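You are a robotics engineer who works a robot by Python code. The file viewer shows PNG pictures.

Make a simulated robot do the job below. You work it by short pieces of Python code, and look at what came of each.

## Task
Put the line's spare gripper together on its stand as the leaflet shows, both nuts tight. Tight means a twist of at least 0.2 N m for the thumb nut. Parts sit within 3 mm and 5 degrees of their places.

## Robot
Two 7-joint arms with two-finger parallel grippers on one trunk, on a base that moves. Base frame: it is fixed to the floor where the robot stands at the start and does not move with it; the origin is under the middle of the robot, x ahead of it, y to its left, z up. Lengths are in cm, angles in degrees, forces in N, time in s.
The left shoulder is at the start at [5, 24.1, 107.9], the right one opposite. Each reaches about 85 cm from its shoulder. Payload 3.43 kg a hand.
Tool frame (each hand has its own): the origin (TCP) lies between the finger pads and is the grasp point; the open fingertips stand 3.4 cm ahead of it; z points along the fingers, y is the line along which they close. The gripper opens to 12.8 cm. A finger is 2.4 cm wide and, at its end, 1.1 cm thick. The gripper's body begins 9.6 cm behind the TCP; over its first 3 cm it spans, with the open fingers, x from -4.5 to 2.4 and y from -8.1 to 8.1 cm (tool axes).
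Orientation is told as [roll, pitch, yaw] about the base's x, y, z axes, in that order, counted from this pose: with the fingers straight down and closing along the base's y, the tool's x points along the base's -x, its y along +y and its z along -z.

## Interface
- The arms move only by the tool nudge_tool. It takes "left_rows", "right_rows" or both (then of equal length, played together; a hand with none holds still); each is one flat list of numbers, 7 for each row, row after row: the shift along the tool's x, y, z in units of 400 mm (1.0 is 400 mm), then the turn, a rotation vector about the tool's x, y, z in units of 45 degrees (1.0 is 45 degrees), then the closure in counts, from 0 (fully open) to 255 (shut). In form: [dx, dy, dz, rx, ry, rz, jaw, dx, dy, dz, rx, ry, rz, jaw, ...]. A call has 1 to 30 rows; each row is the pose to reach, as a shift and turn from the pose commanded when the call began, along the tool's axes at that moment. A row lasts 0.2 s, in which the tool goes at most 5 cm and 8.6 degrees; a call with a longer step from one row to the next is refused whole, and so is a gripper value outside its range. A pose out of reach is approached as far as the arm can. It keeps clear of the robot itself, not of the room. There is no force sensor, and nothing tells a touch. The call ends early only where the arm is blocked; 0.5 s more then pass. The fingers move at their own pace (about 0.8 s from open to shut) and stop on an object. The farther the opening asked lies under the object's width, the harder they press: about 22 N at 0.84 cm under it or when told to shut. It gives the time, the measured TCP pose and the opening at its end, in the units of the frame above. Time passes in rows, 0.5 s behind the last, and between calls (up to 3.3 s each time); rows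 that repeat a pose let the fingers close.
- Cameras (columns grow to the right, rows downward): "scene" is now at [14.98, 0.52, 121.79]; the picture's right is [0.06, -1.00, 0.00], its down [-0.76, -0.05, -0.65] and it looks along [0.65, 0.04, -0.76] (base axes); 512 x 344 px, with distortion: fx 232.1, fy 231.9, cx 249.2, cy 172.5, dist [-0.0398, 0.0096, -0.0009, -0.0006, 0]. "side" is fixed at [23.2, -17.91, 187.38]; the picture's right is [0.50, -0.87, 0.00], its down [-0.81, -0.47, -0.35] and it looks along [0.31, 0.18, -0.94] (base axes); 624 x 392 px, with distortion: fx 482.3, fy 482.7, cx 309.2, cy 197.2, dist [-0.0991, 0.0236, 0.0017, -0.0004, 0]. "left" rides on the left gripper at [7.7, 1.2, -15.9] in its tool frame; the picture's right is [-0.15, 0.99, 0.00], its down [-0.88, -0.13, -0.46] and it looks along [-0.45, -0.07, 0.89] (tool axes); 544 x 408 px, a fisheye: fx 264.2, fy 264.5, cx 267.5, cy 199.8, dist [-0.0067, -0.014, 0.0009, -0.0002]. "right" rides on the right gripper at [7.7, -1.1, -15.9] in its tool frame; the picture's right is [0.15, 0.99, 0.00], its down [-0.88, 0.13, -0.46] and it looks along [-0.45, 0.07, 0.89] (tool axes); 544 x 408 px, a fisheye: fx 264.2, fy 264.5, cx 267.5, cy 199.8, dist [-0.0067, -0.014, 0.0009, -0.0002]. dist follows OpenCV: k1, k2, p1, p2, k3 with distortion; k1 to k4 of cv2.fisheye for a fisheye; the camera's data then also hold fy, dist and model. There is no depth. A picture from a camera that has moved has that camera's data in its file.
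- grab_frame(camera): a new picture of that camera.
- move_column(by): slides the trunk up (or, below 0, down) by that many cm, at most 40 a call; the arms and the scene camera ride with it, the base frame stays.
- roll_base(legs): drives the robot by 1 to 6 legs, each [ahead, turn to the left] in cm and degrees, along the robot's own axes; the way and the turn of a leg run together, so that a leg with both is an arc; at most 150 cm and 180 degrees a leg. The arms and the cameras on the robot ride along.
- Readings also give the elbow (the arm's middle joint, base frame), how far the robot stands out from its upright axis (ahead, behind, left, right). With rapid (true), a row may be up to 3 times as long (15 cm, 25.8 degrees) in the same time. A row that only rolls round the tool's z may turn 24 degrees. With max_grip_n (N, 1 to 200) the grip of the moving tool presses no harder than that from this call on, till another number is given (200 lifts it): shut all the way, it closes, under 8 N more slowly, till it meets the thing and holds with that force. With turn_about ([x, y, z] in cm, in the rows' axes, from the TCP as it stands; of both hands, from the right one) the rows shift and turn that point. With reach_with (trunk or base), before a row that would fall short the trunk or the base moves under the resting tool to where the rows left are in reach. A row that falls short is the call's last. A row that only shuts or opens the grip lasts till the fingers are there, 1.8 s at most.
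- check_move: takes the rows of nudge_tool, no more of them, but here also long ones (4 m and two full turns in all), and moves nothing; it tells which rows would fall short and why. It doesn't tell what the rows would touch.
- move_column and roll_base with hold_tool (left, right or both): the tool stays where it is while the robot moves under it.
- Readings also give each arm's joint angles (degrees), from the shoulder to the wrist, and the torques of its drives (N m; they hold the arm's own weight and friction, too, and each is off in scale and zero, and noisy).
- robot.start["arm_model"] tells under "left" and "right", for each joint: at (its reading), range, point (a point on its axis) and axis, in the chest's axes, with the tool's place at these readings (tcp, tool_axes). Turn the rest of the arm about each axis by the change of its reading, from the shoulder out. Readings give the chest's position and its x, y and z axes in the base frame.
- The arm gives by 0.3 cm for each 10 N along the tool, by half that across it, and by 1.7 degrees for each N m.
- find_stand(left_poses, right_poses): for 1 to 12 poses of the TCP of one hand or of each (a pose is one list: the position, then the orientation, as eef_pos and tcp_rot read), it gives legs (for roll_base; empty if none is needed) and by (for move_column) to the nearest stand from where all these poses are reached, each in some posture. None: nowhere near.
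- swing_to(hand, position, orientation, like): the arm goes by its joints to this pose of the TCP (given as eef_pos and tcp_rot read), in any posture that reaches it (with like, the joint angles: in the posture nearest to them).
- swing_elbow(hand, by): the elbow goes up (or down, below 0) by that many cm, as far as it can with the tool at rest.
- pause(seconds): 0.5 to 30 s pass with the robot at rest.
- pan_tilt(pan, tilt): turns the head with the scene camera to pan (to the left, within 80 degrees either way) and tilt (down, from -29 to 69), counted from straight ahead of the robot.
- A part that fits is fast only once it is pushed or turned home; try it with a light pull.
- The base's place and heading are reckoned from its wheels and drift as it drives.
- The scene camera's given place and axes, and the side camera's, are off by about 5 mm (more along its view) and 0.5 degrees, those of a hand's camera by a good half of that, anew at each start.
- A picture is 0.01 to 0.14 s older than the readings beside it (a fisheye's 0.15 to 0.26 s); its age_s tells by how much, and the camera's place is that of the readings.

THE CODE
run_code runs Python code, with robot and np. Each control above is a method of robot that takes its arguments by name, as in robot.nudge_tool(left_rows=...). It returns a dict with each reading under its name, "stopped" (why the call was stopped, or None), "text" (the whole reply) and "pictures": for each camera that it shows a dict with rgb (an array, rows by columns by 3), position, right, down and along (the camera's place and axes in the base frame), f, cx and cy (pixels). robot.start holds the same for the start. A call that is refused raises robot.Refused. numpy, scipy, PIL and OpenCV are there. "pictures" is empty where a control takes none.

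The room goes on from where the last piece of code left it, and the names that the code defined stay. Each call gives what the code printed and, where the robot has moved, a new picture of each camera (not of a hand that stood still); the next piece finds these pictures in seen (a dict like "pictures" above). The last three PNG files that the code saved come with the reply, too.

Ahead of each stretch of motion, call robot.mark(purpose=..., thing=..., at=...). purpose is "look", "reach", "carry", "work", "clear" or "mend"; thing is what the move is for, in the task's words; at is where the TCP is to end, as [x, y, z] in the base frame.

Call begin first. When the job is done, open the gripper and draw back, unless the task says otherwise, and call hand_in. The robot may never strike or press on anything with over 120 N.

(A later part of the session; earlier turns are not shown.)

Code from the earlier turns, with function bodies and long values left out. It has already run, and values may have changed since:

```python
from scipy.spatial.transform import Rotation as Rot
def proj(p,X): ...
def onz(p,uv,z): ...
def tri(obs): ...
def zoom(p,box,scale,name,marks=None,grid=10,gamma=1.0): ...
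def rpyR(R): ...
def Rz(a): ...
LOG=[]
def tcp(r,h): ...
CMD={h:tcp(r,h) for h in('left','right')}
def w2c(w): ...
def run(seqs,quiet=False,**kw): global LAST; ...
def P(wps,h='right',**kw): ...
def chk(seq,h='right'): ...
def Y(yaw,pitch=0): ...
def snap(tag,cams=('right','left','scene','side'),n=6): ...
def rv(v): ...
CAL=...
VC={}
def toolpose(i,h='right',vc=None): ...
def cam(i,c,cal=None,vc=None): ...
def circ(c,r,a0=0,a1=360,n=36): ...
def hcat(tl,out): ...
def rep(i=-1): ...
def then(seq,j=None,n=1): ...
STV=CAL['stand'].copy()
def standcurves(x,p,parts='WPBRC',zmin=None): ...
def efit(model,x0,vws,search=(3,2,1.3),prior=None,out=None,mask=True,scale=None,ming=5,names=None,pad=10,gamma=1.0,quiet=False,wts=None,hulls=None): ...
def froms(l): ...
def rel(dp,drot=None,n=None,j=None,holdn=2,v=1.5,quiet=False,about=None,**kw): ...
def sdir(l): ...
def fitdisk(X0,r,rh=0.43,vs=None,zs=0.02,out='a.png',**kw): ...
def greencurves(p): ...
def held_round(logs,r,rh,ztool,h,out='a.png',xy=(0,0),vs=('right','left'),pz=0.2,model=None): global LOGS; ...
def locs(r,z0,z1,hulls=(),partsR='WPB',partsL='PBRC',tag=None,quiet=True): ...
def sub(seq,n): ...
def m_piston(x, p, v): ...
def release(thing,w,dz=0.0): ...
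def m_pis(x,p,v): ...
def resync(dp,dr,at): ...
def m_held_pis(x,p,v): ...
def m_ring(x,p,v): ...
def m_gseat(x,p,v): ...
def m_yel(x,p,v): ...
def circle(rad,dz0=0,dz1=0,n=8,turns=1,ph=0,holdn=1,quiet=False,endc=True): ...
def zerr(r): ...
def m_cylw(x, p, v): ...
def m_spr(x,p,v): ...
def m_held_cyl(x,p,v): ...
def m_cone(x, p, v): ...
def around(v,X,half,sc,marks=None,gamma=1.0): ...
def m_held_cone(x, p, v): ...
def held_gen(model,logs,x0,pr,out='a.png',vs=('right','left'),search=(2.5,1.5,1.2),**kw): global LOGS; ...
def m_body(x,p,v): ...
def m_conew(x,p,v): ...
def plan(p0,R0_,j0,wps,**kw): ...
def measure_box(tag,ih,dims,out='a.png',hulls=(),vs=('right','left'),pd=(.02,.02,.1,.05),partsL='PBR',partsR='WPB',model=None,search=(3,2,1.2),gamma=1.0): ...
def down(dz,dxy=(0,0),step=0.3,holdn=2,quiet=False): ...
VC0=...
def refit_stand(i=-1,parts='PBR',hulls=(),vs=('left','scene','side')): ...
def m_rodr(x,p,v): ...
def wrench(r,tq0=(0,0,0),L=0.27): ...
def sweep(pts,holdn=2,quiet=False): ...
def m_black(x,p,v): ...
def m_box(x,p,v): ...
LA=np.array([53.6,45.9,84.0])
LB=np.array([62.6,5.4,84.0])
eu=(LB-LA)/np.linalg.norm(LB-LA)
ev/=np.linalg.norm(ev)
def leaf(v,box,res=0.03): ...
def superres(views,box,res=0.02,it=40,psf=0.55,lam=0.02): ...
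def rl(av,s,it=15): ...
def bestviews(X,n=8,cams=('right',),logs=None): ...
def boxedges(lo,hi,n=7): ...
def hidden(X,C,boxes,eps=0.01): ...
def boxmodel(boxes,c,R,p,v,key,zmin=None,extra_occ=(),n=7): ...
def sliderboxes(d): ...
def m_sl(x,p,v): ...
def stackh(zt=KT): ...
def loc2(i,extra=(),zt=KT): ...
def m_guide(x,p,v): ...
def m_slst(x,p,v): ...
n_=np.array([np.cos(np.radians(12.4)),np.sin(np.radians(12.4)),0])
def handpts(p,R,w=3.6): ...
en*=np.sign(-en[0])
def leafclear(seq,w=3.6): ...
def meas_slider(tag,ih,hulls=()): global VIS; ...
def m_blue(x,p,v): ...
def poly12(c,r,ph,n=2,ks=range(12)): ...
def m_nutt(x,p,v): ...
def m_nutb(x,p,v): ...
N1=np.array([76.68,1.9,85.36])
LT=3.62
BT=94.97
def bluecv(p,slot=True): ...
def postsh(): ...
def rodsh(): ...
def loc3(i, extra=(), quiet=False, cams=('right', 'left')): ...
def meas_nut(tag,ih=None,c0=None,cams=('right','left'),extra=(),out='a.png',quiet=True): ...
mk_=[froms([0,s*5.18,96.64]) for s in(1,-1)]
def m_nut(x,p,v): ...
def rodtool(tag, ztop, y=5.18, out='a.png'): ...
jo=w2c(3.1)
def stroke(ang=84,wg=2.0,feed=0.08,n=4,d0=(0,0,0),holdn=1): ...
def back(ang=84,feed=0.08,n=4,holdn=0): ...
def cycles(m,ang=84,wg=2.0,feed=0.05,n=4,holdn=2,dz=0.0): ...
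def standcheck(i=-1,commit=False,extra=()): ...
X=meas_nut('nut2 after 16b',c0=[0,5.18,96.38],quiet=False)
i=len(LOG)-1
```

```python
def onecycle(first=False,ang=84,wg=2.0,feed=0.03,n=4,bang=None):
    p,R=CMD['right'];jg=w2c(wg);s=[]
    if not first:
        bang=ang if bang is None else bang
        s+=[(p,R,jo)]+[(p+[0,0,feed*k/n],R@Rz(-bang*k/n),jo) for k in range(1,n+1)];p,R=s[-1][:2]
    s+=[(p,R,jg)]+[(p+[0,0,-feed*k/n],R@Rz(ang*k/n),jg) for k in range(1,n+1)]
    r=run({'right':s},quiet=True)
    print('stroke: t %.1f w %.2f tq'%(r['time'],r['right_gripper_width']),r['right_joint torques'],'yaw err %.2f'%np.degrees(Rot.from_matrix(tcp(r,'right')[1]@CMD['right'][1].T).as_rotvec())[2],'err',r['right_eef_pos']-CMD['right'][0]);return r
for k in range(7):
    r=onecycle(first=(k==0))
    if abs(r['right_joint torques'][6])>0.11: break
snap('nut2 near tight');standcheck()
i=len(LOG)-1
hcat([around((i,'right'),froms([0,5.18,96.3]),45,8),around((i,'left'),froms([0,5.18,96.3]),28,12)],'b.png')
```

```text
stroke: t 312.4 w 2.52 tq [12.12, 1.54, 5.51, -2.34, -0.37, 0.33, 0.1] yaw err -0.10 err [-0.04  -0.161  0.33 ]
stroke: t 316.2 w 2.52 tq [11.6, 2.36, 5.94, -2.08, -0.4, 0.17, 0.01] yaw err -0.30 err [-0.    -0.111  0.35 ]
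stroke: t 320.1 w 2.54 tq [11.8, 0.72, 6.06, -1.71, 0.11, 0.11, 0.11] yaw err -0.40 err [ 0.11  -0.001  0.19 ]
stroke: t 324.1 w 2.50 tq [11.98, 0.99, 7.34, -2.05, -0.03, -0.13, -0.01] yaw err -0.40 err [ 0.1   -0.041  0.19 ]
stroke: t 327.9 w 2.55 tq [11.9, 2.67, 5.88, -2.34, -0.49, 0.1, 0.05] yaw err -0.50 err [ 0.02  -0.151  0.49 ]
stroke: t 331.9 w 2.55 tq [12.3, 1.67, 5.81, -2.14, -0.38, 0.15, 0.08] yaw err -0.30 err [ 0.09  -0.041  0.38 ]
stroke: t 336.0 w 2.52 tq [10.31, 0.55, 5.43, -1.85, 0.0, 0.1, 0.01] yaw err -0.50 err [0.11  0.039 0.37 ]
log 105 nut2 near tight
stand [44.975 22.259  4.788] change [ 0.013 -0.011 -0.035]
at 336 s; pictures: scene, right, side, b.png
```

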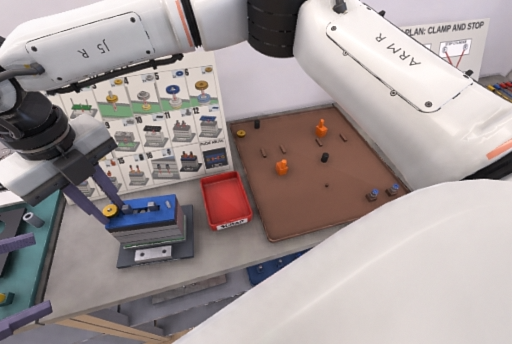

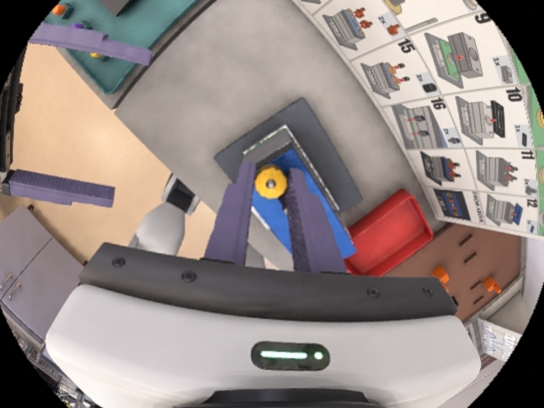

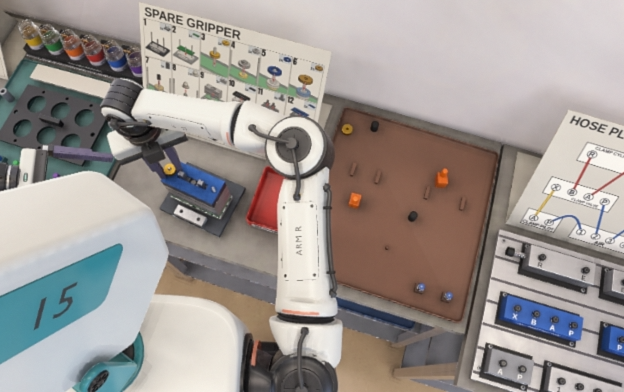

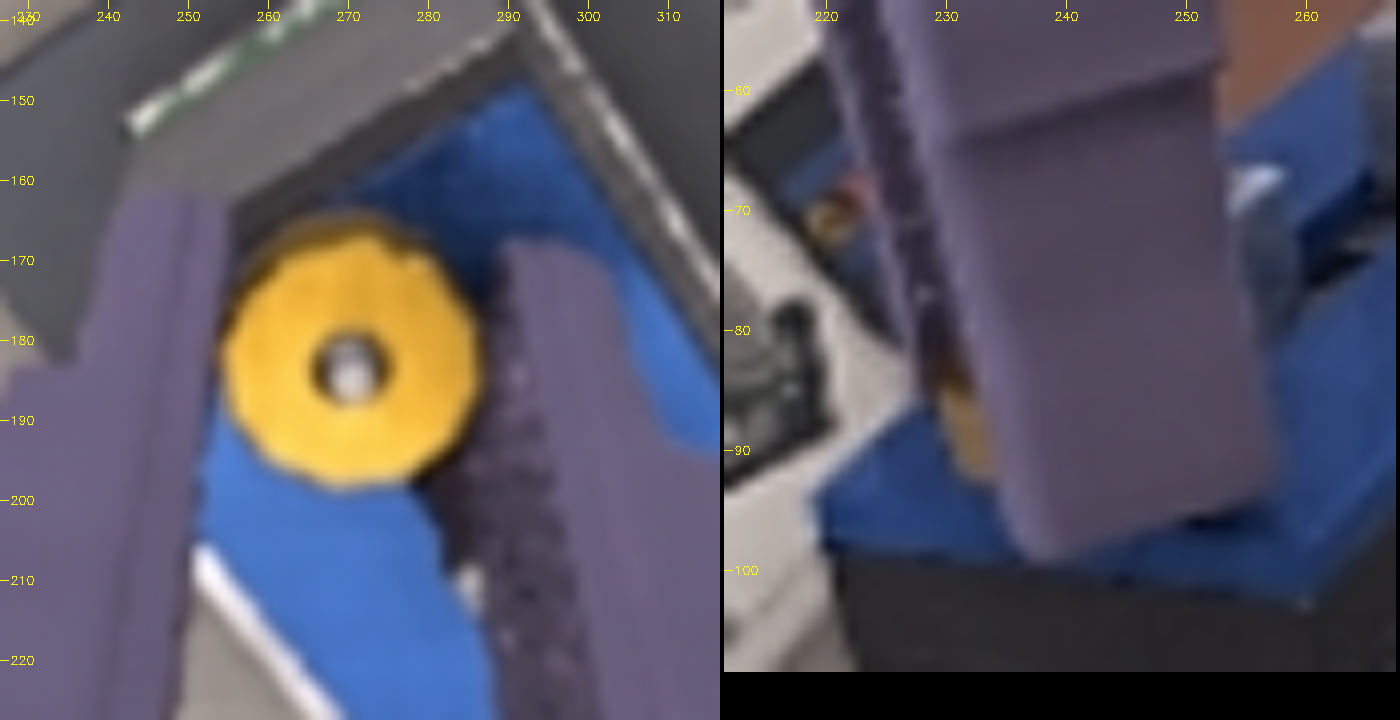

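```python
r=back(feed=0.03,holdn=2)
X=meas_nut('nut2 after 23',c0=[0,5.18,96.22],quiet=False)
i=len(LOG)-1
hcat([around((k,'left'),froms([0,5.18,96]),22,10,gamma=0.7) for k in(102,104,i)],'b.png')
```

```text
log 106 nut2 after 23
loc (106, 'right') [ 0.028 -0.171 -0.077  0.033  0.011  0.052] n 94 rms 0.18
loc (106, 'left') [-0.018 -0.006 -0.082  0.004  0.01   0.011] n 74 rms 0.18
nut top [ 0.029  5.135 96.377  1.259  0.925] pred [ 0.    5.18 96.22] in tool [0.068 0.106 2.49 ] tool [-0.022  5.005 98.866] [  0.425  -0.117 -43.299] cmd [-0.185  5.316 98.64 ]
at 338 s; pictures: scene, right, side, a.png, b.png
```

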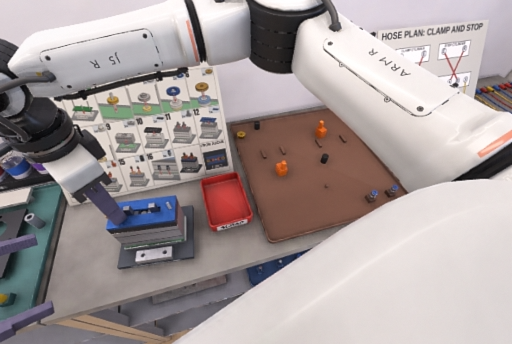

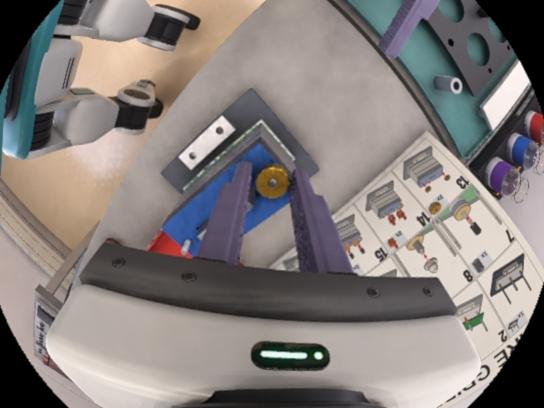

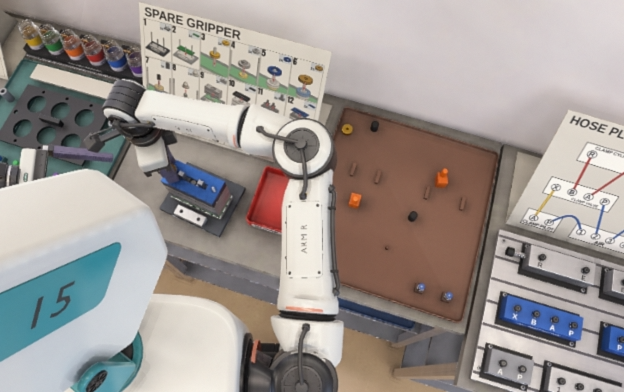

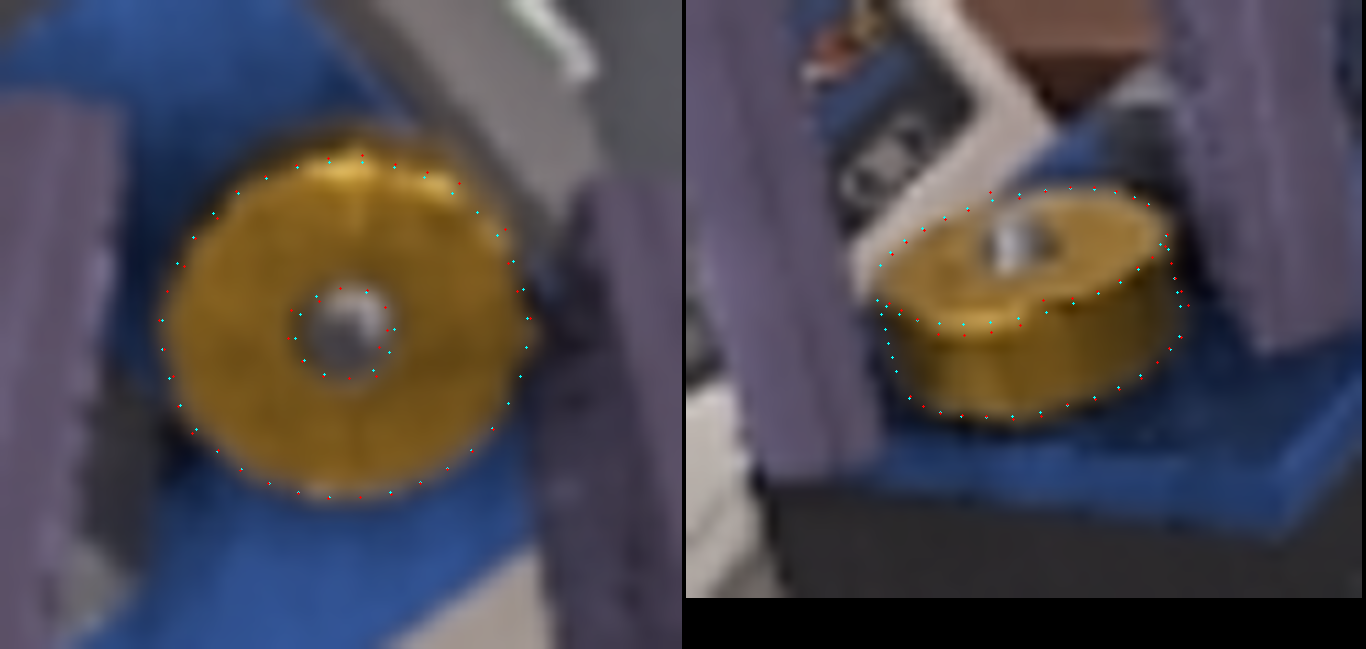

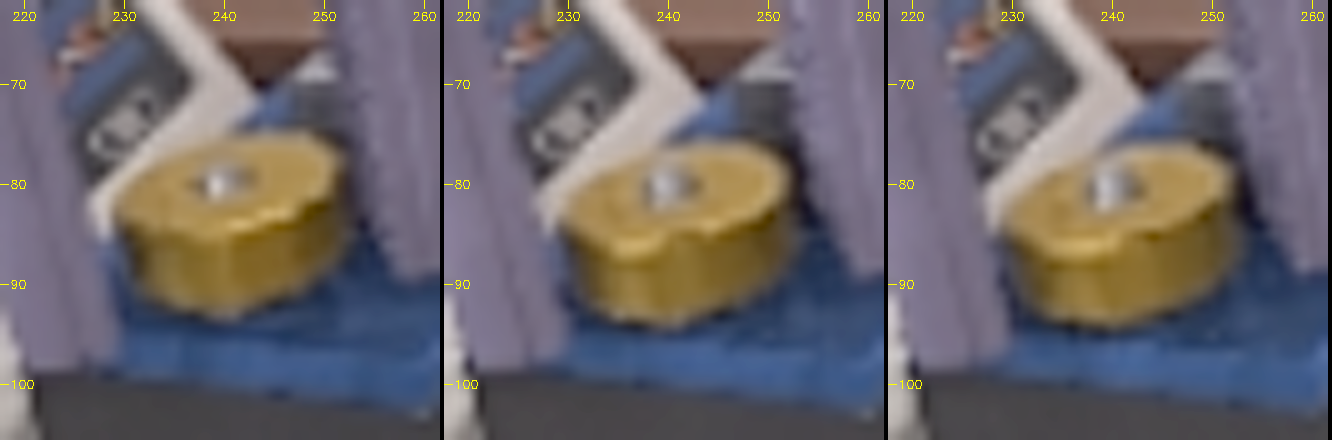

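```python
def tqs(n=5): 
    return np.array([robot.grab_frame(camera='side').get('right_joint torques',[np.nan]*7)[6] for k in range(n)])
p,R=CMD['right'];p=p+R@[0.08,0.06,0]
r=run({'right':[(p,R,jo),(p,R,255)]});print(tqs())
for k in range(3):
    R=R@Rz(5);r=run({'right':[(p,R,255)]});print(tqs())
    if abs(r['right_joint torques'][6])>0.33: break
snap('nut2 torque test');standcheck()
i=len(LOG)-1
hcat([around((i,'right'),froms([0,5.18,96.3]),30,12),around((i,'left'),froms([0,5.18,96.3]),28,12)],'b.png')
```

```text
right t=339.0 pos [44.49 27.46 98.97] rot [0.4, -0.1, -43.4] w 2.48 err [ 0.177 -0.19   0.33 ] [ 0.224 -0.147 -0.399] 
   q [100.4, 3.0, -97.5, 79.8, -78.9, 85.1, -32.6] tq [11.44, 0.36, 6.37, -1.43, 0.11, 0.22, -0.05] elb [49.81, -2.17, 124.98] chestz 119.51  
[nan nan nan nan nan]
right t=339.6 pos [44.48 27.47 98.97] rot [0.4, -0.2, -48.4] w 2.46 err [ 0.167 -0.18   0.33 ] [ 0.118 -0.231 -0.399] 
   q [100.6, 2.9, -97.7, 79.6, -78.7, 85.0, -27.7] tq [11.97, 0.3, 6.07, -1.51, 0.08, 0.05, 0.1] elb [49.66, -2.03, 124.76] chestz 119.51  
[nan nan nan nan nan]
right t=340.1 pos [44.44 27.48 99.03] rot [0.4, -0.2, -53.2] w 2.46 err [ 0.127 -0.17   0.39 ] [ 0.081 -0.24  -0.199] 
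   q [100.7, 2.7, -97.9, 79.4, -78.5, 84.9, -22.9] tq [11.25, 1.01, 5.75, -0.99, 0.07, -0.05, 0.23] elb [49.54, -1.91, 124.81] chestz 119.51  
[nan nan nan nan nan]
right t=340.9 pos [44.44 27.49 99.02] rot [0.4, -0.2, -57.9] w 2.44 err [ 0.127 -0.16   0.38 ] [ 0.043 -0.245  0.101] 
   q [100.9, 2.6, -98.1, 79.3, -78.3, 84.8, -18.2] tq [10.86, 0.4, 5.18, -1.31, 0.1, 0.05, 0.32] elb [49.39, -2.12, 124.87] chestz 119.51  
[nan nan nan nan nan]
log 107 nut2 torque test
stand [44.978 22.258  4.795] change [ 0.016 -0.012 -0.029]
at 341 s; pictures: scene, right, side, b.png
```

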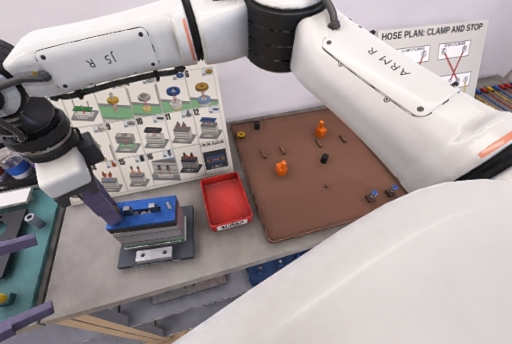

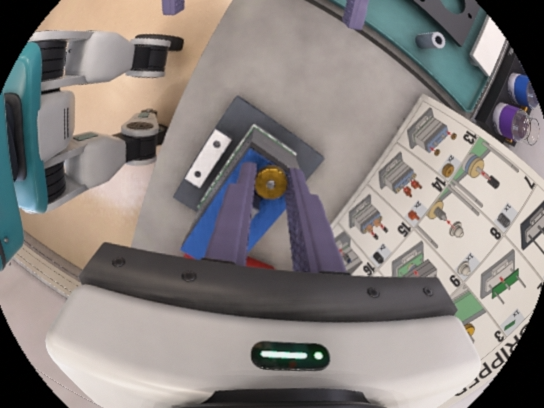

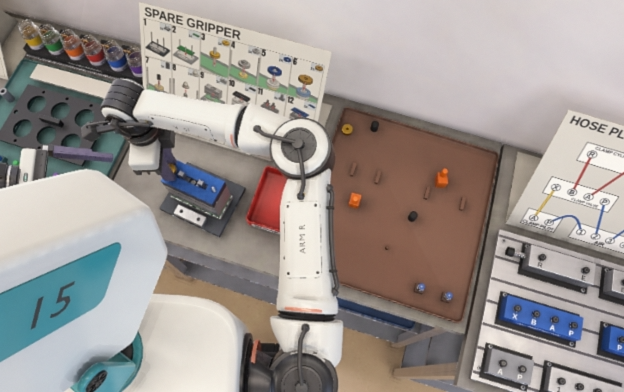

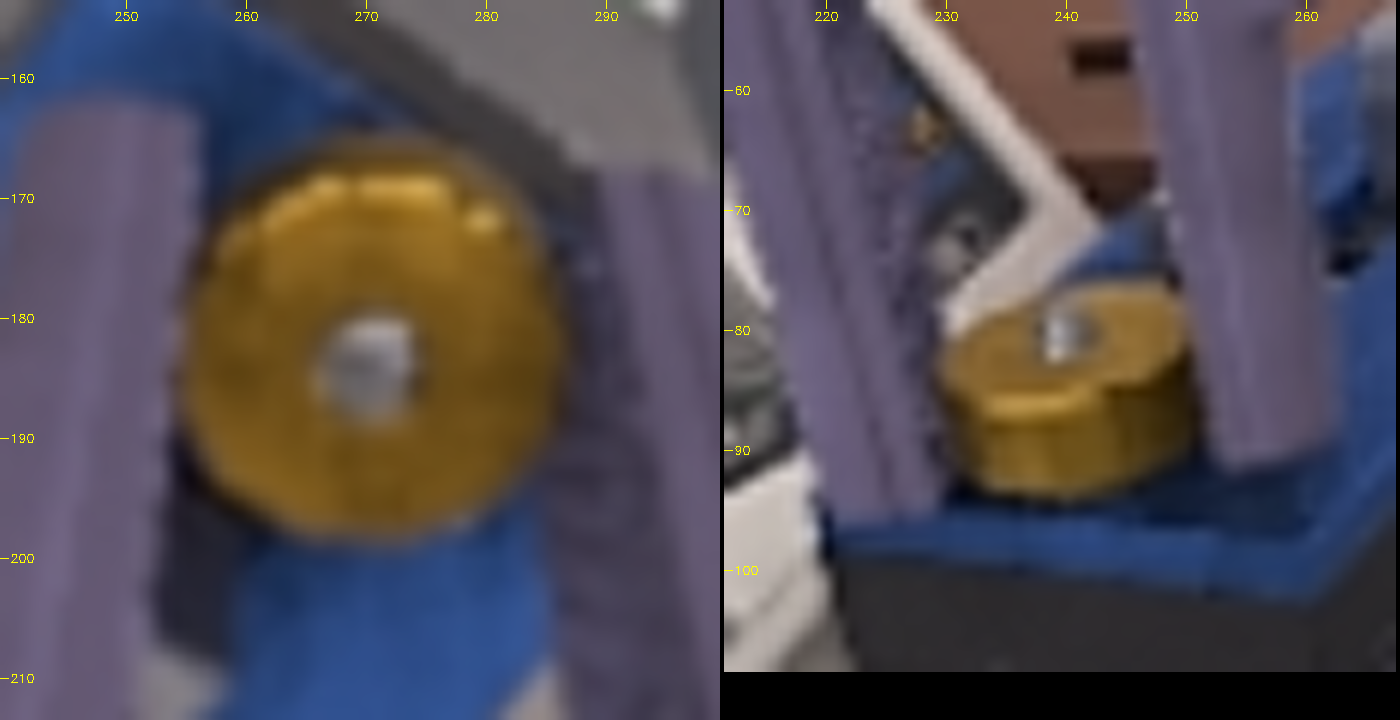

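```python
ed=np.array([LB+ev*t for t in np.linspace(0,33.3,12)])
tl=[]
for v,box,sc in (((84,'side'),(270,30,400,190),5),((84,'scene'),(170,40,300,200),5)):
    p=cam(*v);tl.append(zoom(p,box,sc,None,marks=[proj(p,ed),proj(p,N1)],grid=20))
hcat(tl,'a.png')
tl=[]
for v in ((40,'right'),(3,'right')):
    p=cam(*v);tl.append(zoom(p,(280,0,544,300),3,None,marks=[proj(p,ed),proj(p,N1)],grid=20))
hcat(tl,'b.png')
print(toolpose(40)[0],rpyR(toolpose(40)[1]),LOG[40]['r']['right_joint angles'])
for yw,pt in ((12,0),(25,0),(35,0),(0,0),(-20,0)):
    R=Y(yw,pt);g=N1+[0,0,3.0];print(yw,'leaflet',leafclear([(g,R,0),(g+[0,0,2],R,0),(g+[0,0,6],R,0)]),'wall',(handpts(g,R)@n_).max())
```

```text
[81.216 -8.097 88.264] [-0.153 -7.92   7.995] [78.1, 45.2, -82.1, 52.7, -100.1, 77.5, -151.7]
12 leaflet 0.03710360641257893 wall 80.25399525773719
25 leaflet 0.0 wall 81.06515527380401
35 leaflet 0.0 wall 81.8747339340466
0 leaflet 0.0 wall 81.04708523793768
-20 leaflet 0.0 wall 82.47441189740816
at 341 s; pictures: a.png, b.png
```

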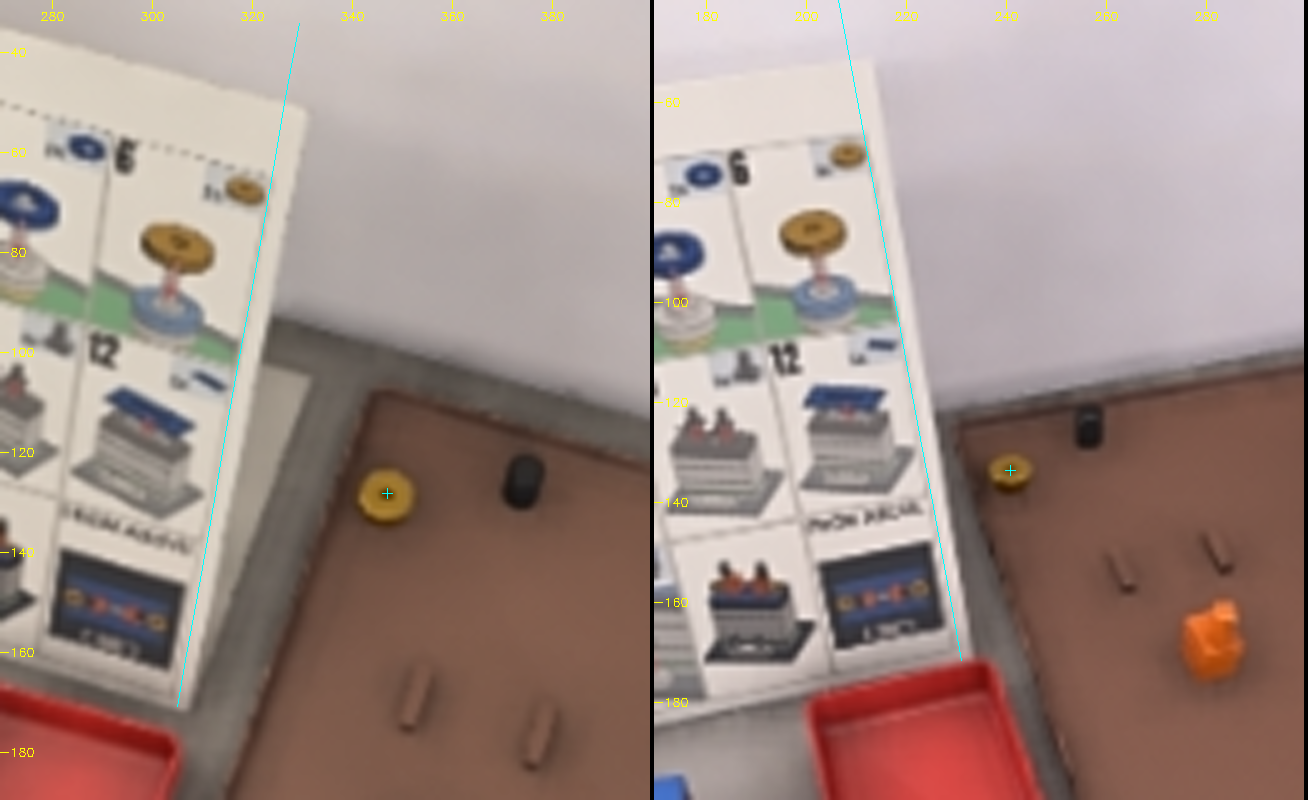

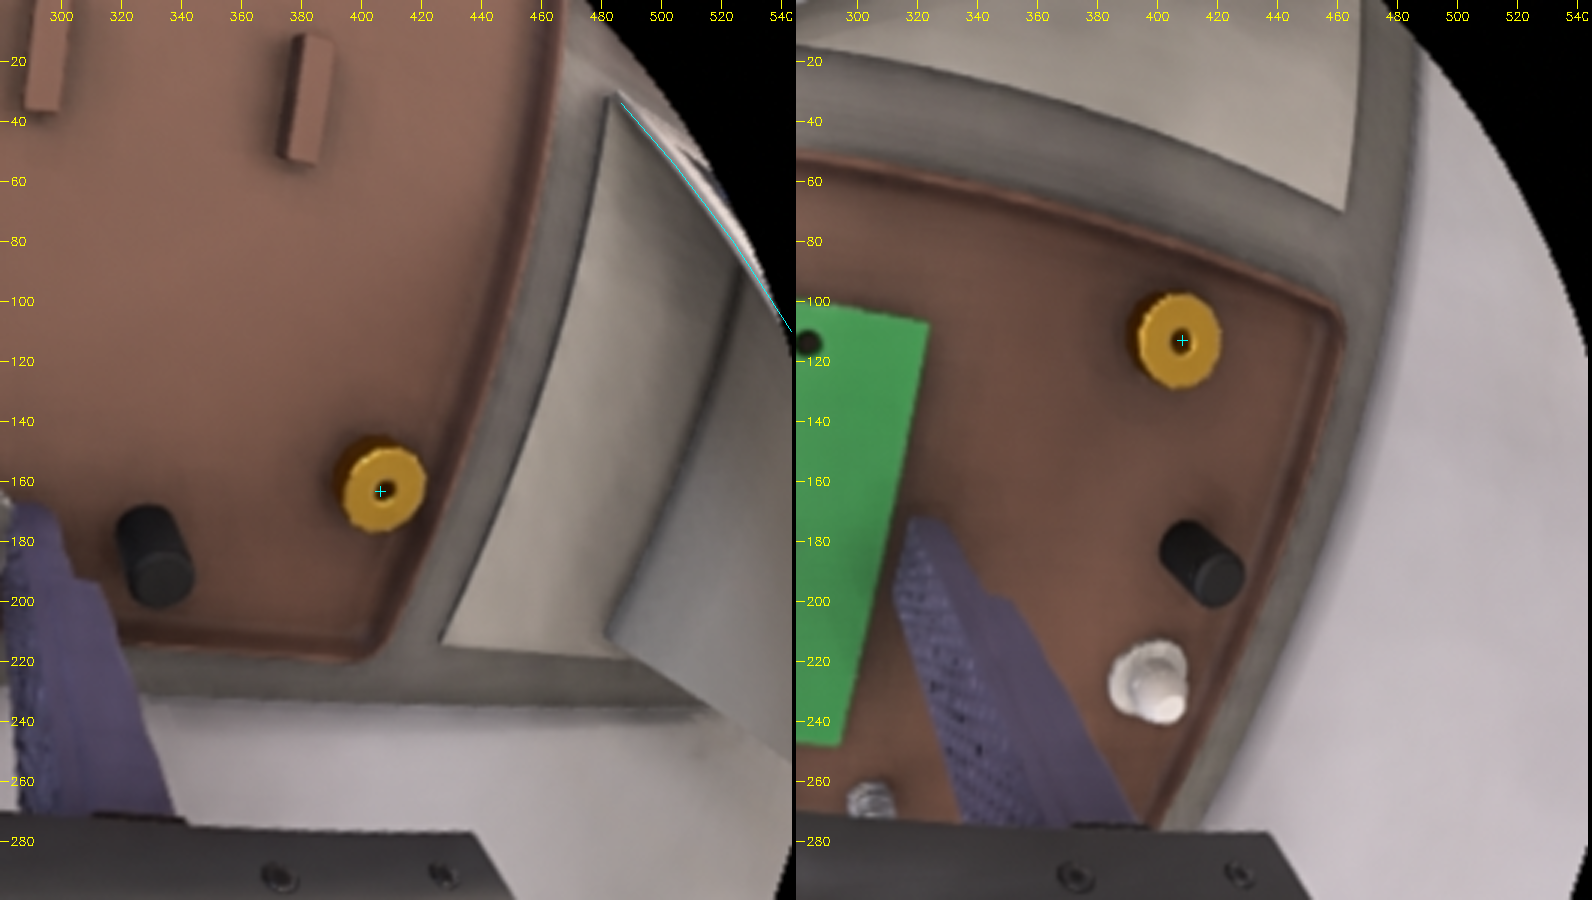

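```python
TR,e=tri([(cam(84,'side'),(331,51.5)),(cam(84,'scene'),(213.5,51.5))]);BR=onz(cam(84,'side'),(307.5,171.5),84.1);BR2=onz(cam(40,'right'),(485,30),84.1)
print(TR,e,BR,BR2,[((q-LA)@eu,(q-LA)@ev,(q-LA)@en) for q in(TR,BR,BR2,N1)])
def handpts2(p,R,w=3.6):
    g=lambda a,b,n:np.linspace(a,b,n)
    pts=[[x,y,z] for x in g(-4.5,2.4,4) for y in g(-6.3,6.3,7) for z in(-9.6,-12,-14.5)]+[[x,y,z] for x in g(4,10.2,4) for y in(-4,-1,2.5) for z in(-14,-17.5,-21)]+[[5*np.cos(a),5*np.sin(a),z] for a in np.arange(0,6.28,0.4) for z in g(-15,-31,9)]+[[x,s*(w/2+1.7),z] for x in(-1.2,1.2) for s in(1,-1) for z in(3.6,0,-4,-9)]
    return p+np.array(pts)@R.T
def leafclear(seq,w=3.6,U=42.5,V=32):
    best=99
    for a,b,c in seq:
        Q=handpts2(a,b,w)-LA;u=Q@eu;v=Q@ev;d=Q@en
        du=np.maximum(0,np.maximum(-u,u-U));dv=np.maximum(0,np.maximum(-v,v-V));best=min(best,np.sqrt(du**2+dv**2+np.maximum(d,0)**2).min())
    return best
Rg=Y(-257.6,-8);print('tool z',Rg[:,2],'tool x',Rg[:,0])
gp=N1+[0,0,-0.3]-Rg@[0,0,LT-0.35];hv=gp+[0.1,-0.1,1.4]
p0,R0c=CMD['right']
s=plan(p0,R0c,jo,[(np.array([p0[0],p0[1],102.6]),),(np.array([50,12,103]),Y(-120)),(np.array([56,-1,103]),Y(-190)),(np.array([66,-7,99]),Y(-250,-4),jo),(hv+[0.2,-3.0,3.5],Rg,w2c(4.0)),(hv+[0,0,0.7],)],blend=2.5)
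s+=plan(*s[-1],[(hv,)],n=2)
Rp=Y(-43,-8);hp=froms([0,-5.18,98.3])-Rp@[0,0,LT-0.35]
s2=plan(*s[-1],[(gp+[0,-0.6,3],),(np.array([70,-6,97]),Rg),(np.array([58,-3,103]),Y(-190,-8)),(np.array([51,7,103.3]),Y(-115,-8)),(hp+[0,0,2],Rp),(hp,)],blend=2.5)
print(len(s),len(s2),'leaflet',leafclear(s),leafclear(s2),leafclear([(gp,Rg,0)]),'wall',max((handpts2(a,b)@n_).max() for a,b,c in s+s2))
c=chk(sub(s,15)+sub(s2,15))
```

```text
[ 77.086   7.59  110.243] [[0.3, 0.2], [-0.3, -0.1]] [62.695  4.791 84.1  ] [62.43   5.013 84.1  ] [(np.float64(42.49234870550106), np.float64(30.038176166653624), np.float64(0.17845356942136512)), (np.float64(42.10326974049119), np.float64(0.06788740602962842), np.float64(0.08314693831715024)), (np.float64(41.828581486062255), np.float64(-0.03573873389627059), np.float64(0.26663162914860683)), (np.float64(47.95898561454851), np.float64(7.569924260721587), np.float64(-10.638042372094047))]
tool z [-0.03   0.136 -0.99 ] tool x [ 0.213 -0.967 -0.139]
38 37 leaflet 2.9045179379460557 3.301630420827216 2.784501758913528 wall 81.67542111939814
30 rows: every row is in reach
at 341 s; pictures: scene, side
```

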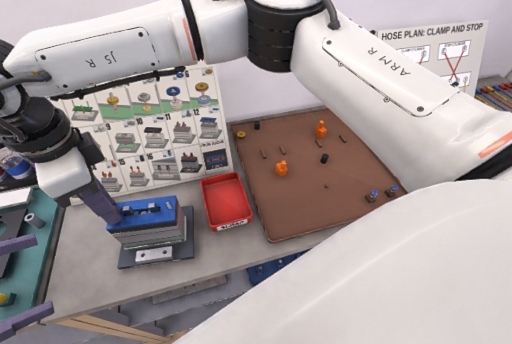

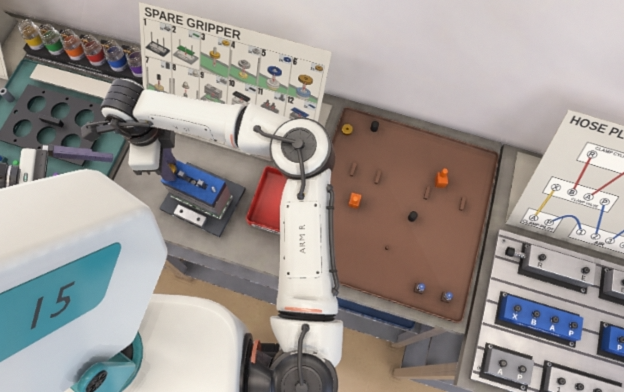

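```python
def runsplit(seq,maxang=170):
    # split only where a call would pass 30 rows or half a turn
    k=0
    while k<len(seq):
        R=CMD['right'][1];n=0
        while k+n<len(seq) and n<30 and np.degrees(Rot.from_matrix(R.T@seq[k+n][1]).magnitude())<maxang: n+=1
        r=run({'right':seq[k:k+n]},quiet=k+n<len(seq));k+=n
    return r
release('thumb nut',3.1)
robot.mark(purpose="reach",thing="thumb nut",at=list(hv))
r=runsplit(then(s,n=2))
snap('over nut1');i=len(LOG)-1
x=fitdisk(N1,1.26,0.34)
tp,tR=toolpose(i);gp=x[:3]+[0,0,-0.3]-tR@[-0.05,0.02,LT-0.35];print('move',gp-tp);rep()
```

```text
right t=350.2 pos [76.74  1.14 89.89] rot [-0.4, -8.0, 102.2] w 3.97 err [-0.138 -0.216  0.192] [ 0.084 -0.387 -0.256] 
   q [93.4, 36.6, -112.2, 50.8, -67.5, 72.3, 116.1] tq [13.17, -0.27, 4.97, -1.42, 0.05, -0.07, 0.01] elb [53.67, -19.53, 119.85] chestz 119.17  
log 108 over nut1
 [76.456  2.166 85.36   1.244  0.345] +- [0.008 0.014 0.02  0.006 0.011] rms px 0.24 n 59
in tool [-0.386  0.147  4.659] minus tcp [-0.333  0.988 -4.56 ]
move [-0.227  0.491 -1.629]
tool [76.789  1.178 89.92 ] [ -0.377  -8.07  102.224] minus cmd [-0.089 -0.178  0.221] [ 0.148 -0.35  -0.229]
at 350 s; pictures: scene, right, side, a.png
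```

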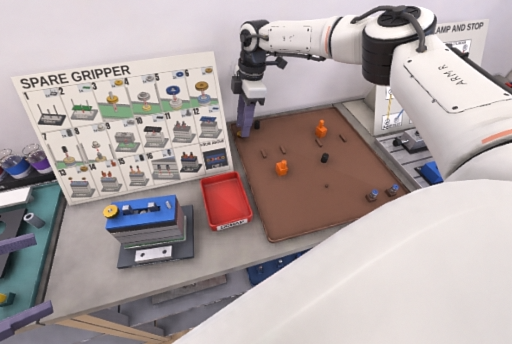

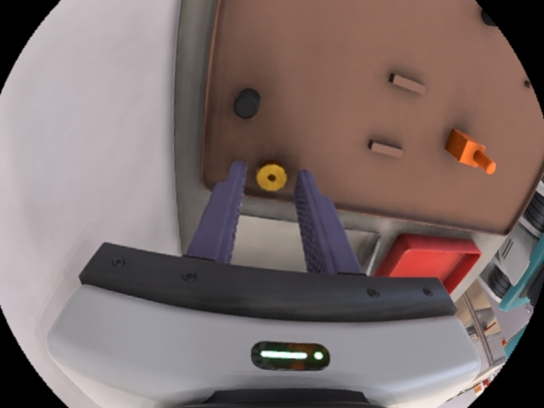

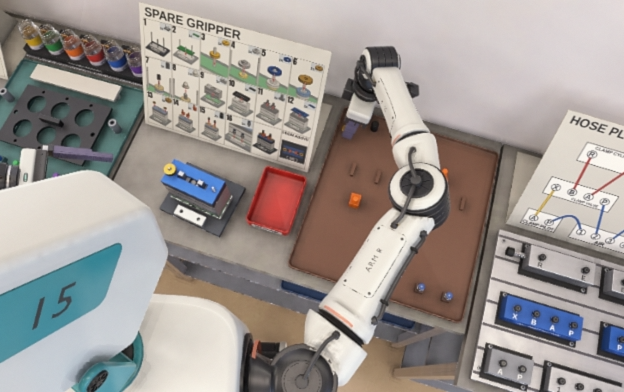

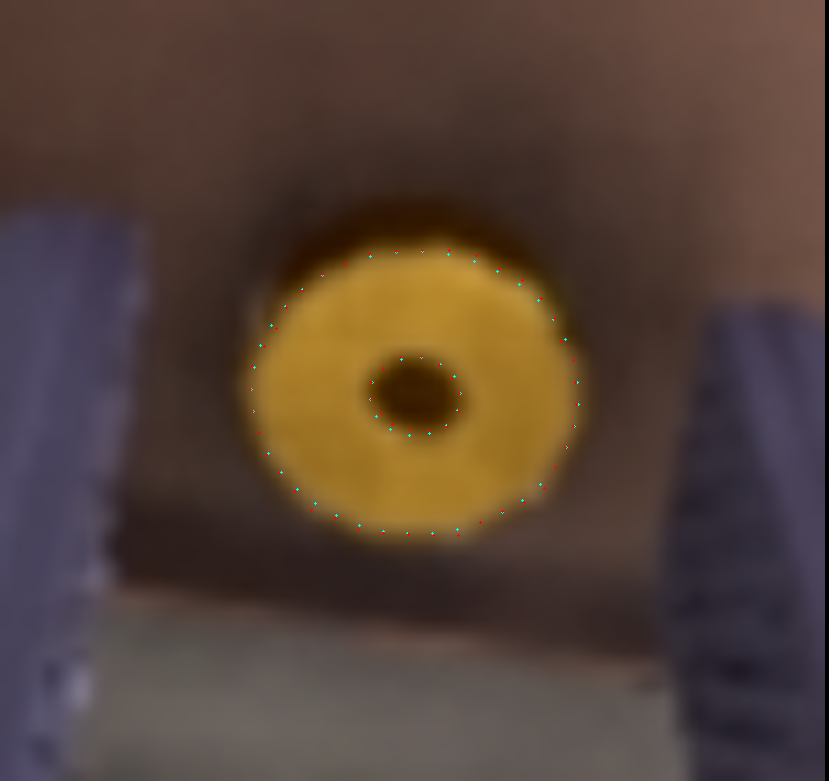

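```python
p,R=CMD['right'];tg=p+[-0.21,0.44,-1.68];robot.mark(purpose="reach",thing="thumb nut",at=list(tg))
print('leaflet',leafclear([(tg,R,0)]))
s=P([(tg,R)],v=1.5,acc=0.7)
r=run({'right':then(then(s,n=1),j=255)})
snap('nut1 gripped');i=len(LOG)-1
x=fitdisk([x[0],x[1],85.36],1.255,0.34);rep()
tp,tR=toolpose(i);ihn=tR.T@(x[:3]-tp);Rgrip=tR.copy()
```

```text
leaflet 2.4287358080909343
right t=351.8 pos [76.65  1.47 88.29] rot [-0.4, -8.0, 102.2] w 2.49 err [-0.018 -0.326  0.272] [ 0.084 -0.387 -0.256] 
   q [91.5, 35.7, -112.2, 50.0, -67.7, 70.7, 116.0] tq [12.94, -0.67, 4.77, -1.47, 0.08, -0.02, 0.01] elb [53.79, -19.19, 119.66] chestz 119.17  
log 109 nut1 gripped
 [76.564  2.166 85.36   1.264  0.357] +- [0.011 0.014 0.02  0.009 0.009] rms px 0.23 n 45
in tool [-0.235  0.028  2.94 ] minus tcp [-0.144  0.624 -2.88 ]
tool [76.708  1.542 88.24 ] [ -0.371  -7.955 102.264] minus cmd [ 0.04  -0.254  0.222] [ 0.034 -0.368 -0.188]
at 352 s; pictures: scene, right, side, a.png
```

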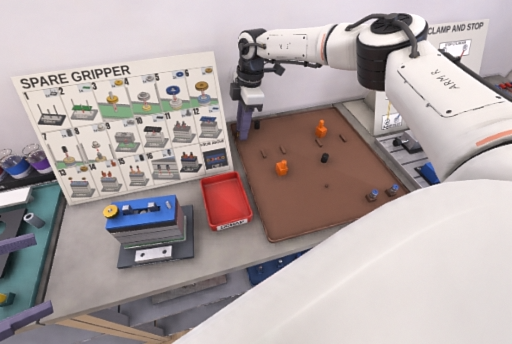

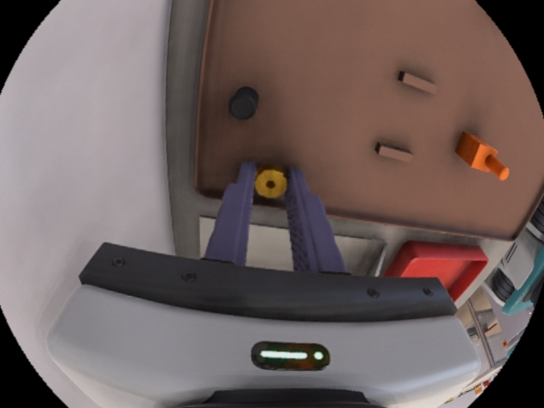

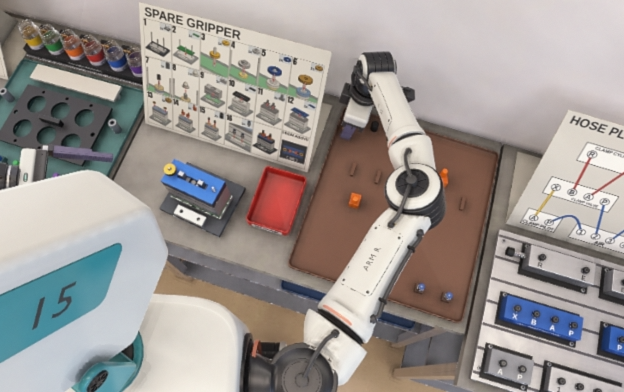

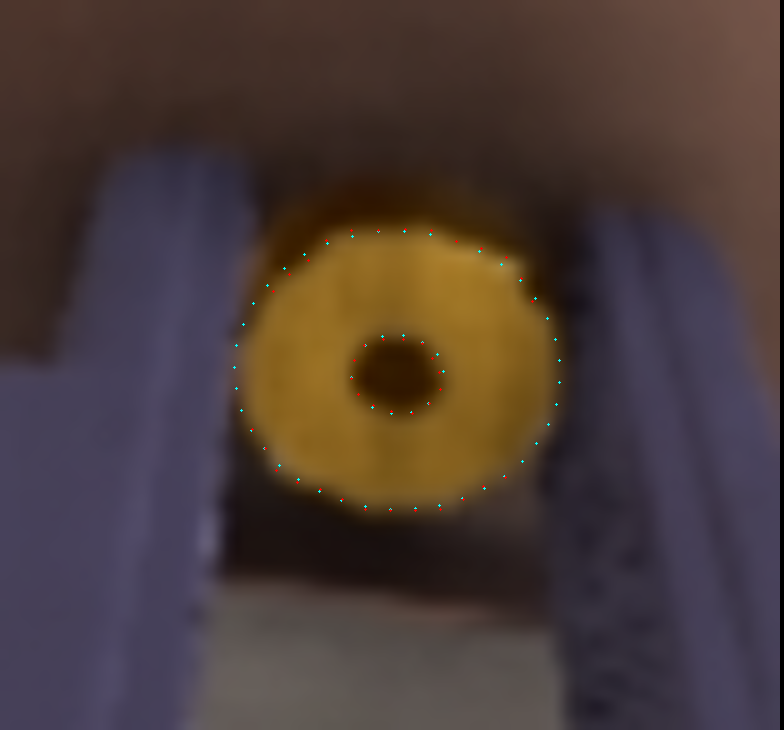

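```python
Rp=rv([0,-0.1,0])@Y(-60,-8);hp=froms([-0.13,-5.1,98.25])-Rp@ihn
robot.mark(purpose="carry",thing="thumb nut",at=list(hp))
p,R=CMD['right']
s=P([(p+[0.1,-0.5,3],),(np.array([70,-6,97]),R),(np.array([58,-3,103]),Y(-185,-8)),(np.array([51,7,103.3]),Y(-115,-8)),(hp+[0,0,2.2],Rp),(hp+[0,0,0.7],)],blend=2.5);s+=plan(*s[-1],[(hp,)],n=2)
print(len(s),leafclear(s));c=chk(s);assert 'every row' in c['text'] and leafclear(s)>2
r=runsplit(then(s,n=2))
nutL=[q for z in(BT,96.4) for q in circ(froms([0,5.18,z]),1.35,n=16)[0]]
X=meas_nut('nut1 over rod',ihn,extra=[nutL],quiet=False)
i=len(LOG)-1
hcat([around((i,'right'),froms([0,-3,96]),70,6,marks=mk_),around((i,'left'),mk_[1],22,16,marks=mk_)],'b.png')
```

```text
37 2.6435589797714982
30 rows: every row is in reach
right t=360.1 pos [ 44.93  17.59 101.42] rot [0.3, -8.0, -60.3] w 2.49 err [ 0.019 -0.13   0.292] [ 0.148 -0.158 -0.258] 
   q [106.0, 14.8, -98.1, 98.2, -76.8, 92.0, -9.7] tq [10.73, 0.45, 6.47, -1.34, -0.02, 0.21, 0.01] elb [51.37, -8.23, 127.12] chestz 119.21  
log 110 nut1 over rod
loc (110, 'right') [-0.023 -0.024  0.014  0.124 -0.231  0.124] n 113 rms 0.13
loc (110, 'left') [ 0.003 -0.003 -0.091  0.014 -0.008  0.015] n 79 rms 0.18
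nut top [-0.145 -5.105 98.592  1.27   1.075] pred [-0.111 -5.196 98.498] in tool [-0.152  0.036  2.833] tool [ -0.431  -4.635 101.376] [  0.499  -8.041 -60.206] cmd [ -0.433  -4.53  101.128]
at 360 s; pictures: scene, right, side, a.png, b.png
```

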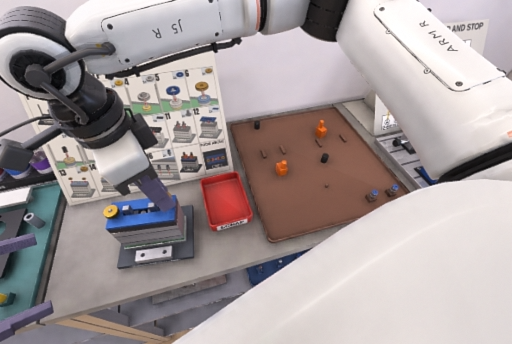

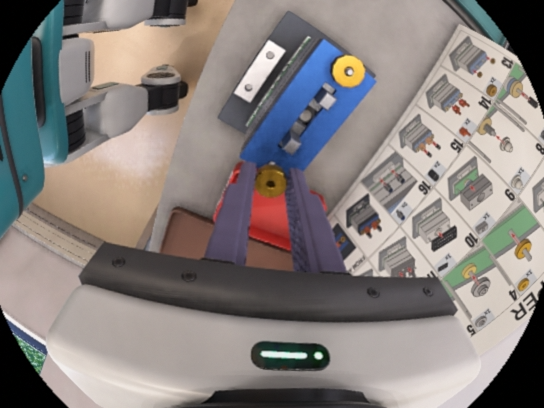

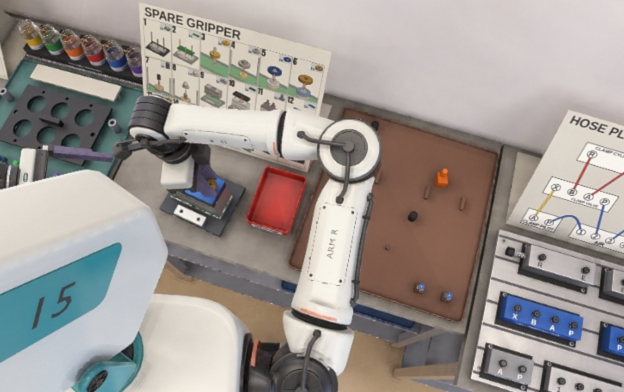

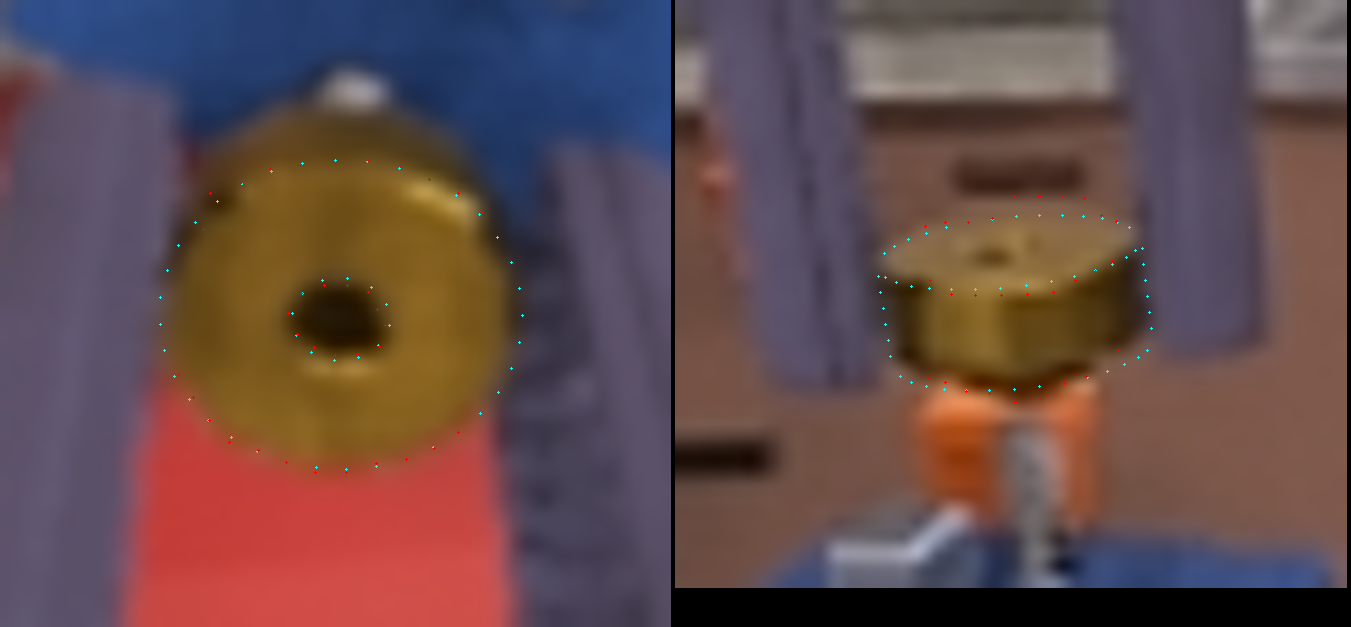

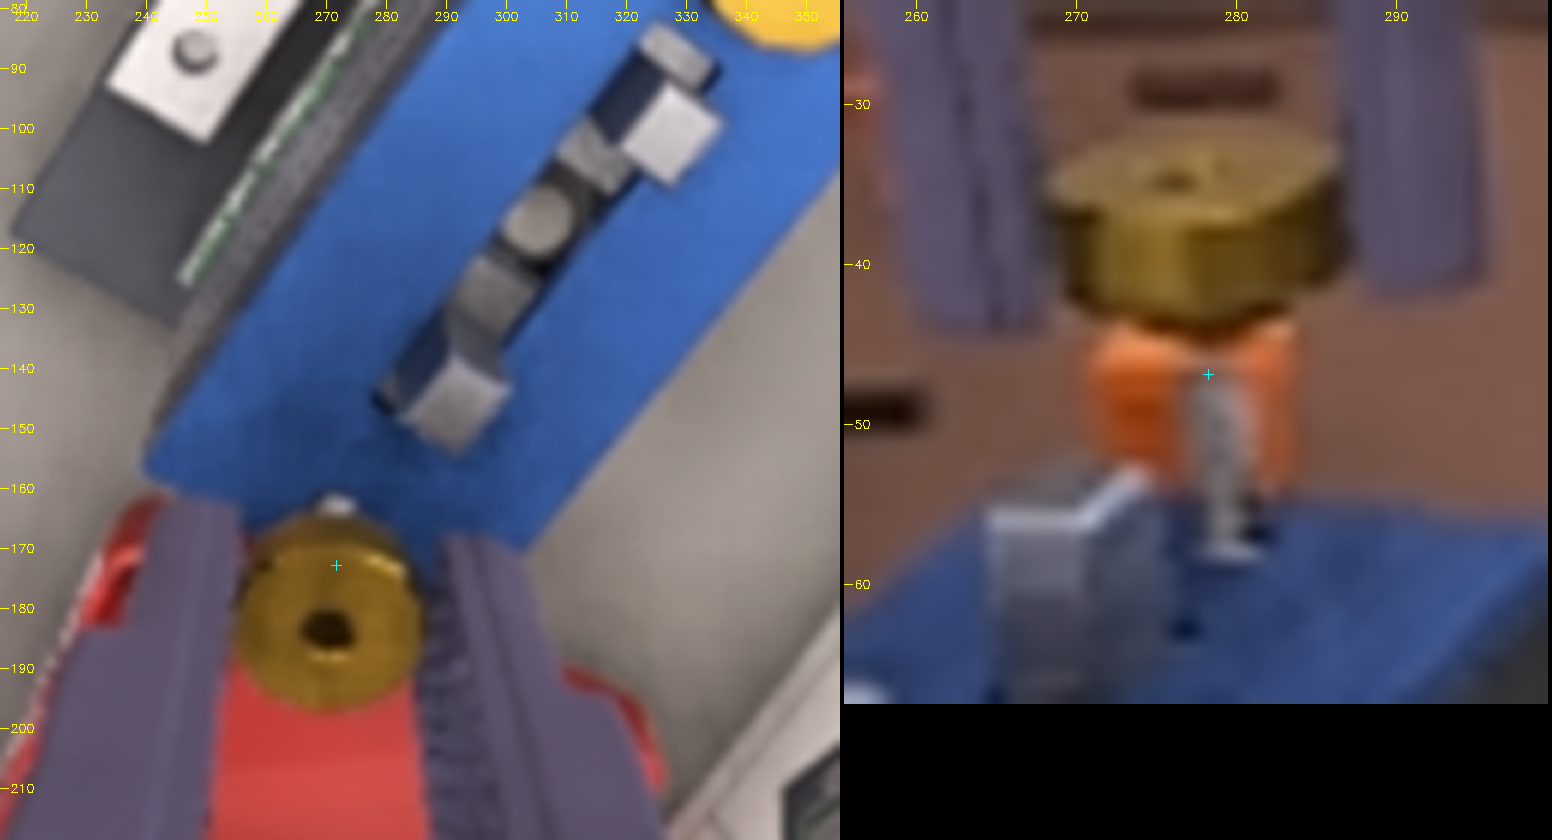

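```python
ihn=np.array([-0.17,0.035,2.86])
r=rel(sdir([0.12,-0.05,-0.35]),n=2)
X=meas_nut('nut1 at tip',ihn,extra=[nutL],quiet=False)
```

```text
right t=361.0 pos [ 44.97  17.57 101.03] rot [0.3, -8.1, -60.4] w 2.49 err [-0.065 -0.11   0.252] [ 0.061 -0.207 -0.358] 
   q [105.7, 15.0, -98.4, 98.3, -77.2, 91.7, -9.7] tq [11.21, 0.01, 6.61, -1.65, 0.02, 0.31, 0.0] elb [51.37, -8.74, 127.34] chestz 119.21  
log 111 nut1 at tip
loc (111, 'right') [-0.041 -0.047 -0.015  0.177 -0.199  0.216] n 112 rms 0.14
loc (111, 'left') [-0.007  0.016 -0.073 -0.     0.015  0.023] n 79 rms 0.15
nut top [-0.098 -5.193 98.246  1.267  0.964] pred [-0.08  -5.233 98.182] in tool [-0.136  0.036  2.791] tool [ -0.375  -4.742 100.99 ] [  0.512  -8.061 -60.23 ] cmd [ -0.313  -4.58  100.778]
at 361 s; pictures: scene, right, side, a.png
```

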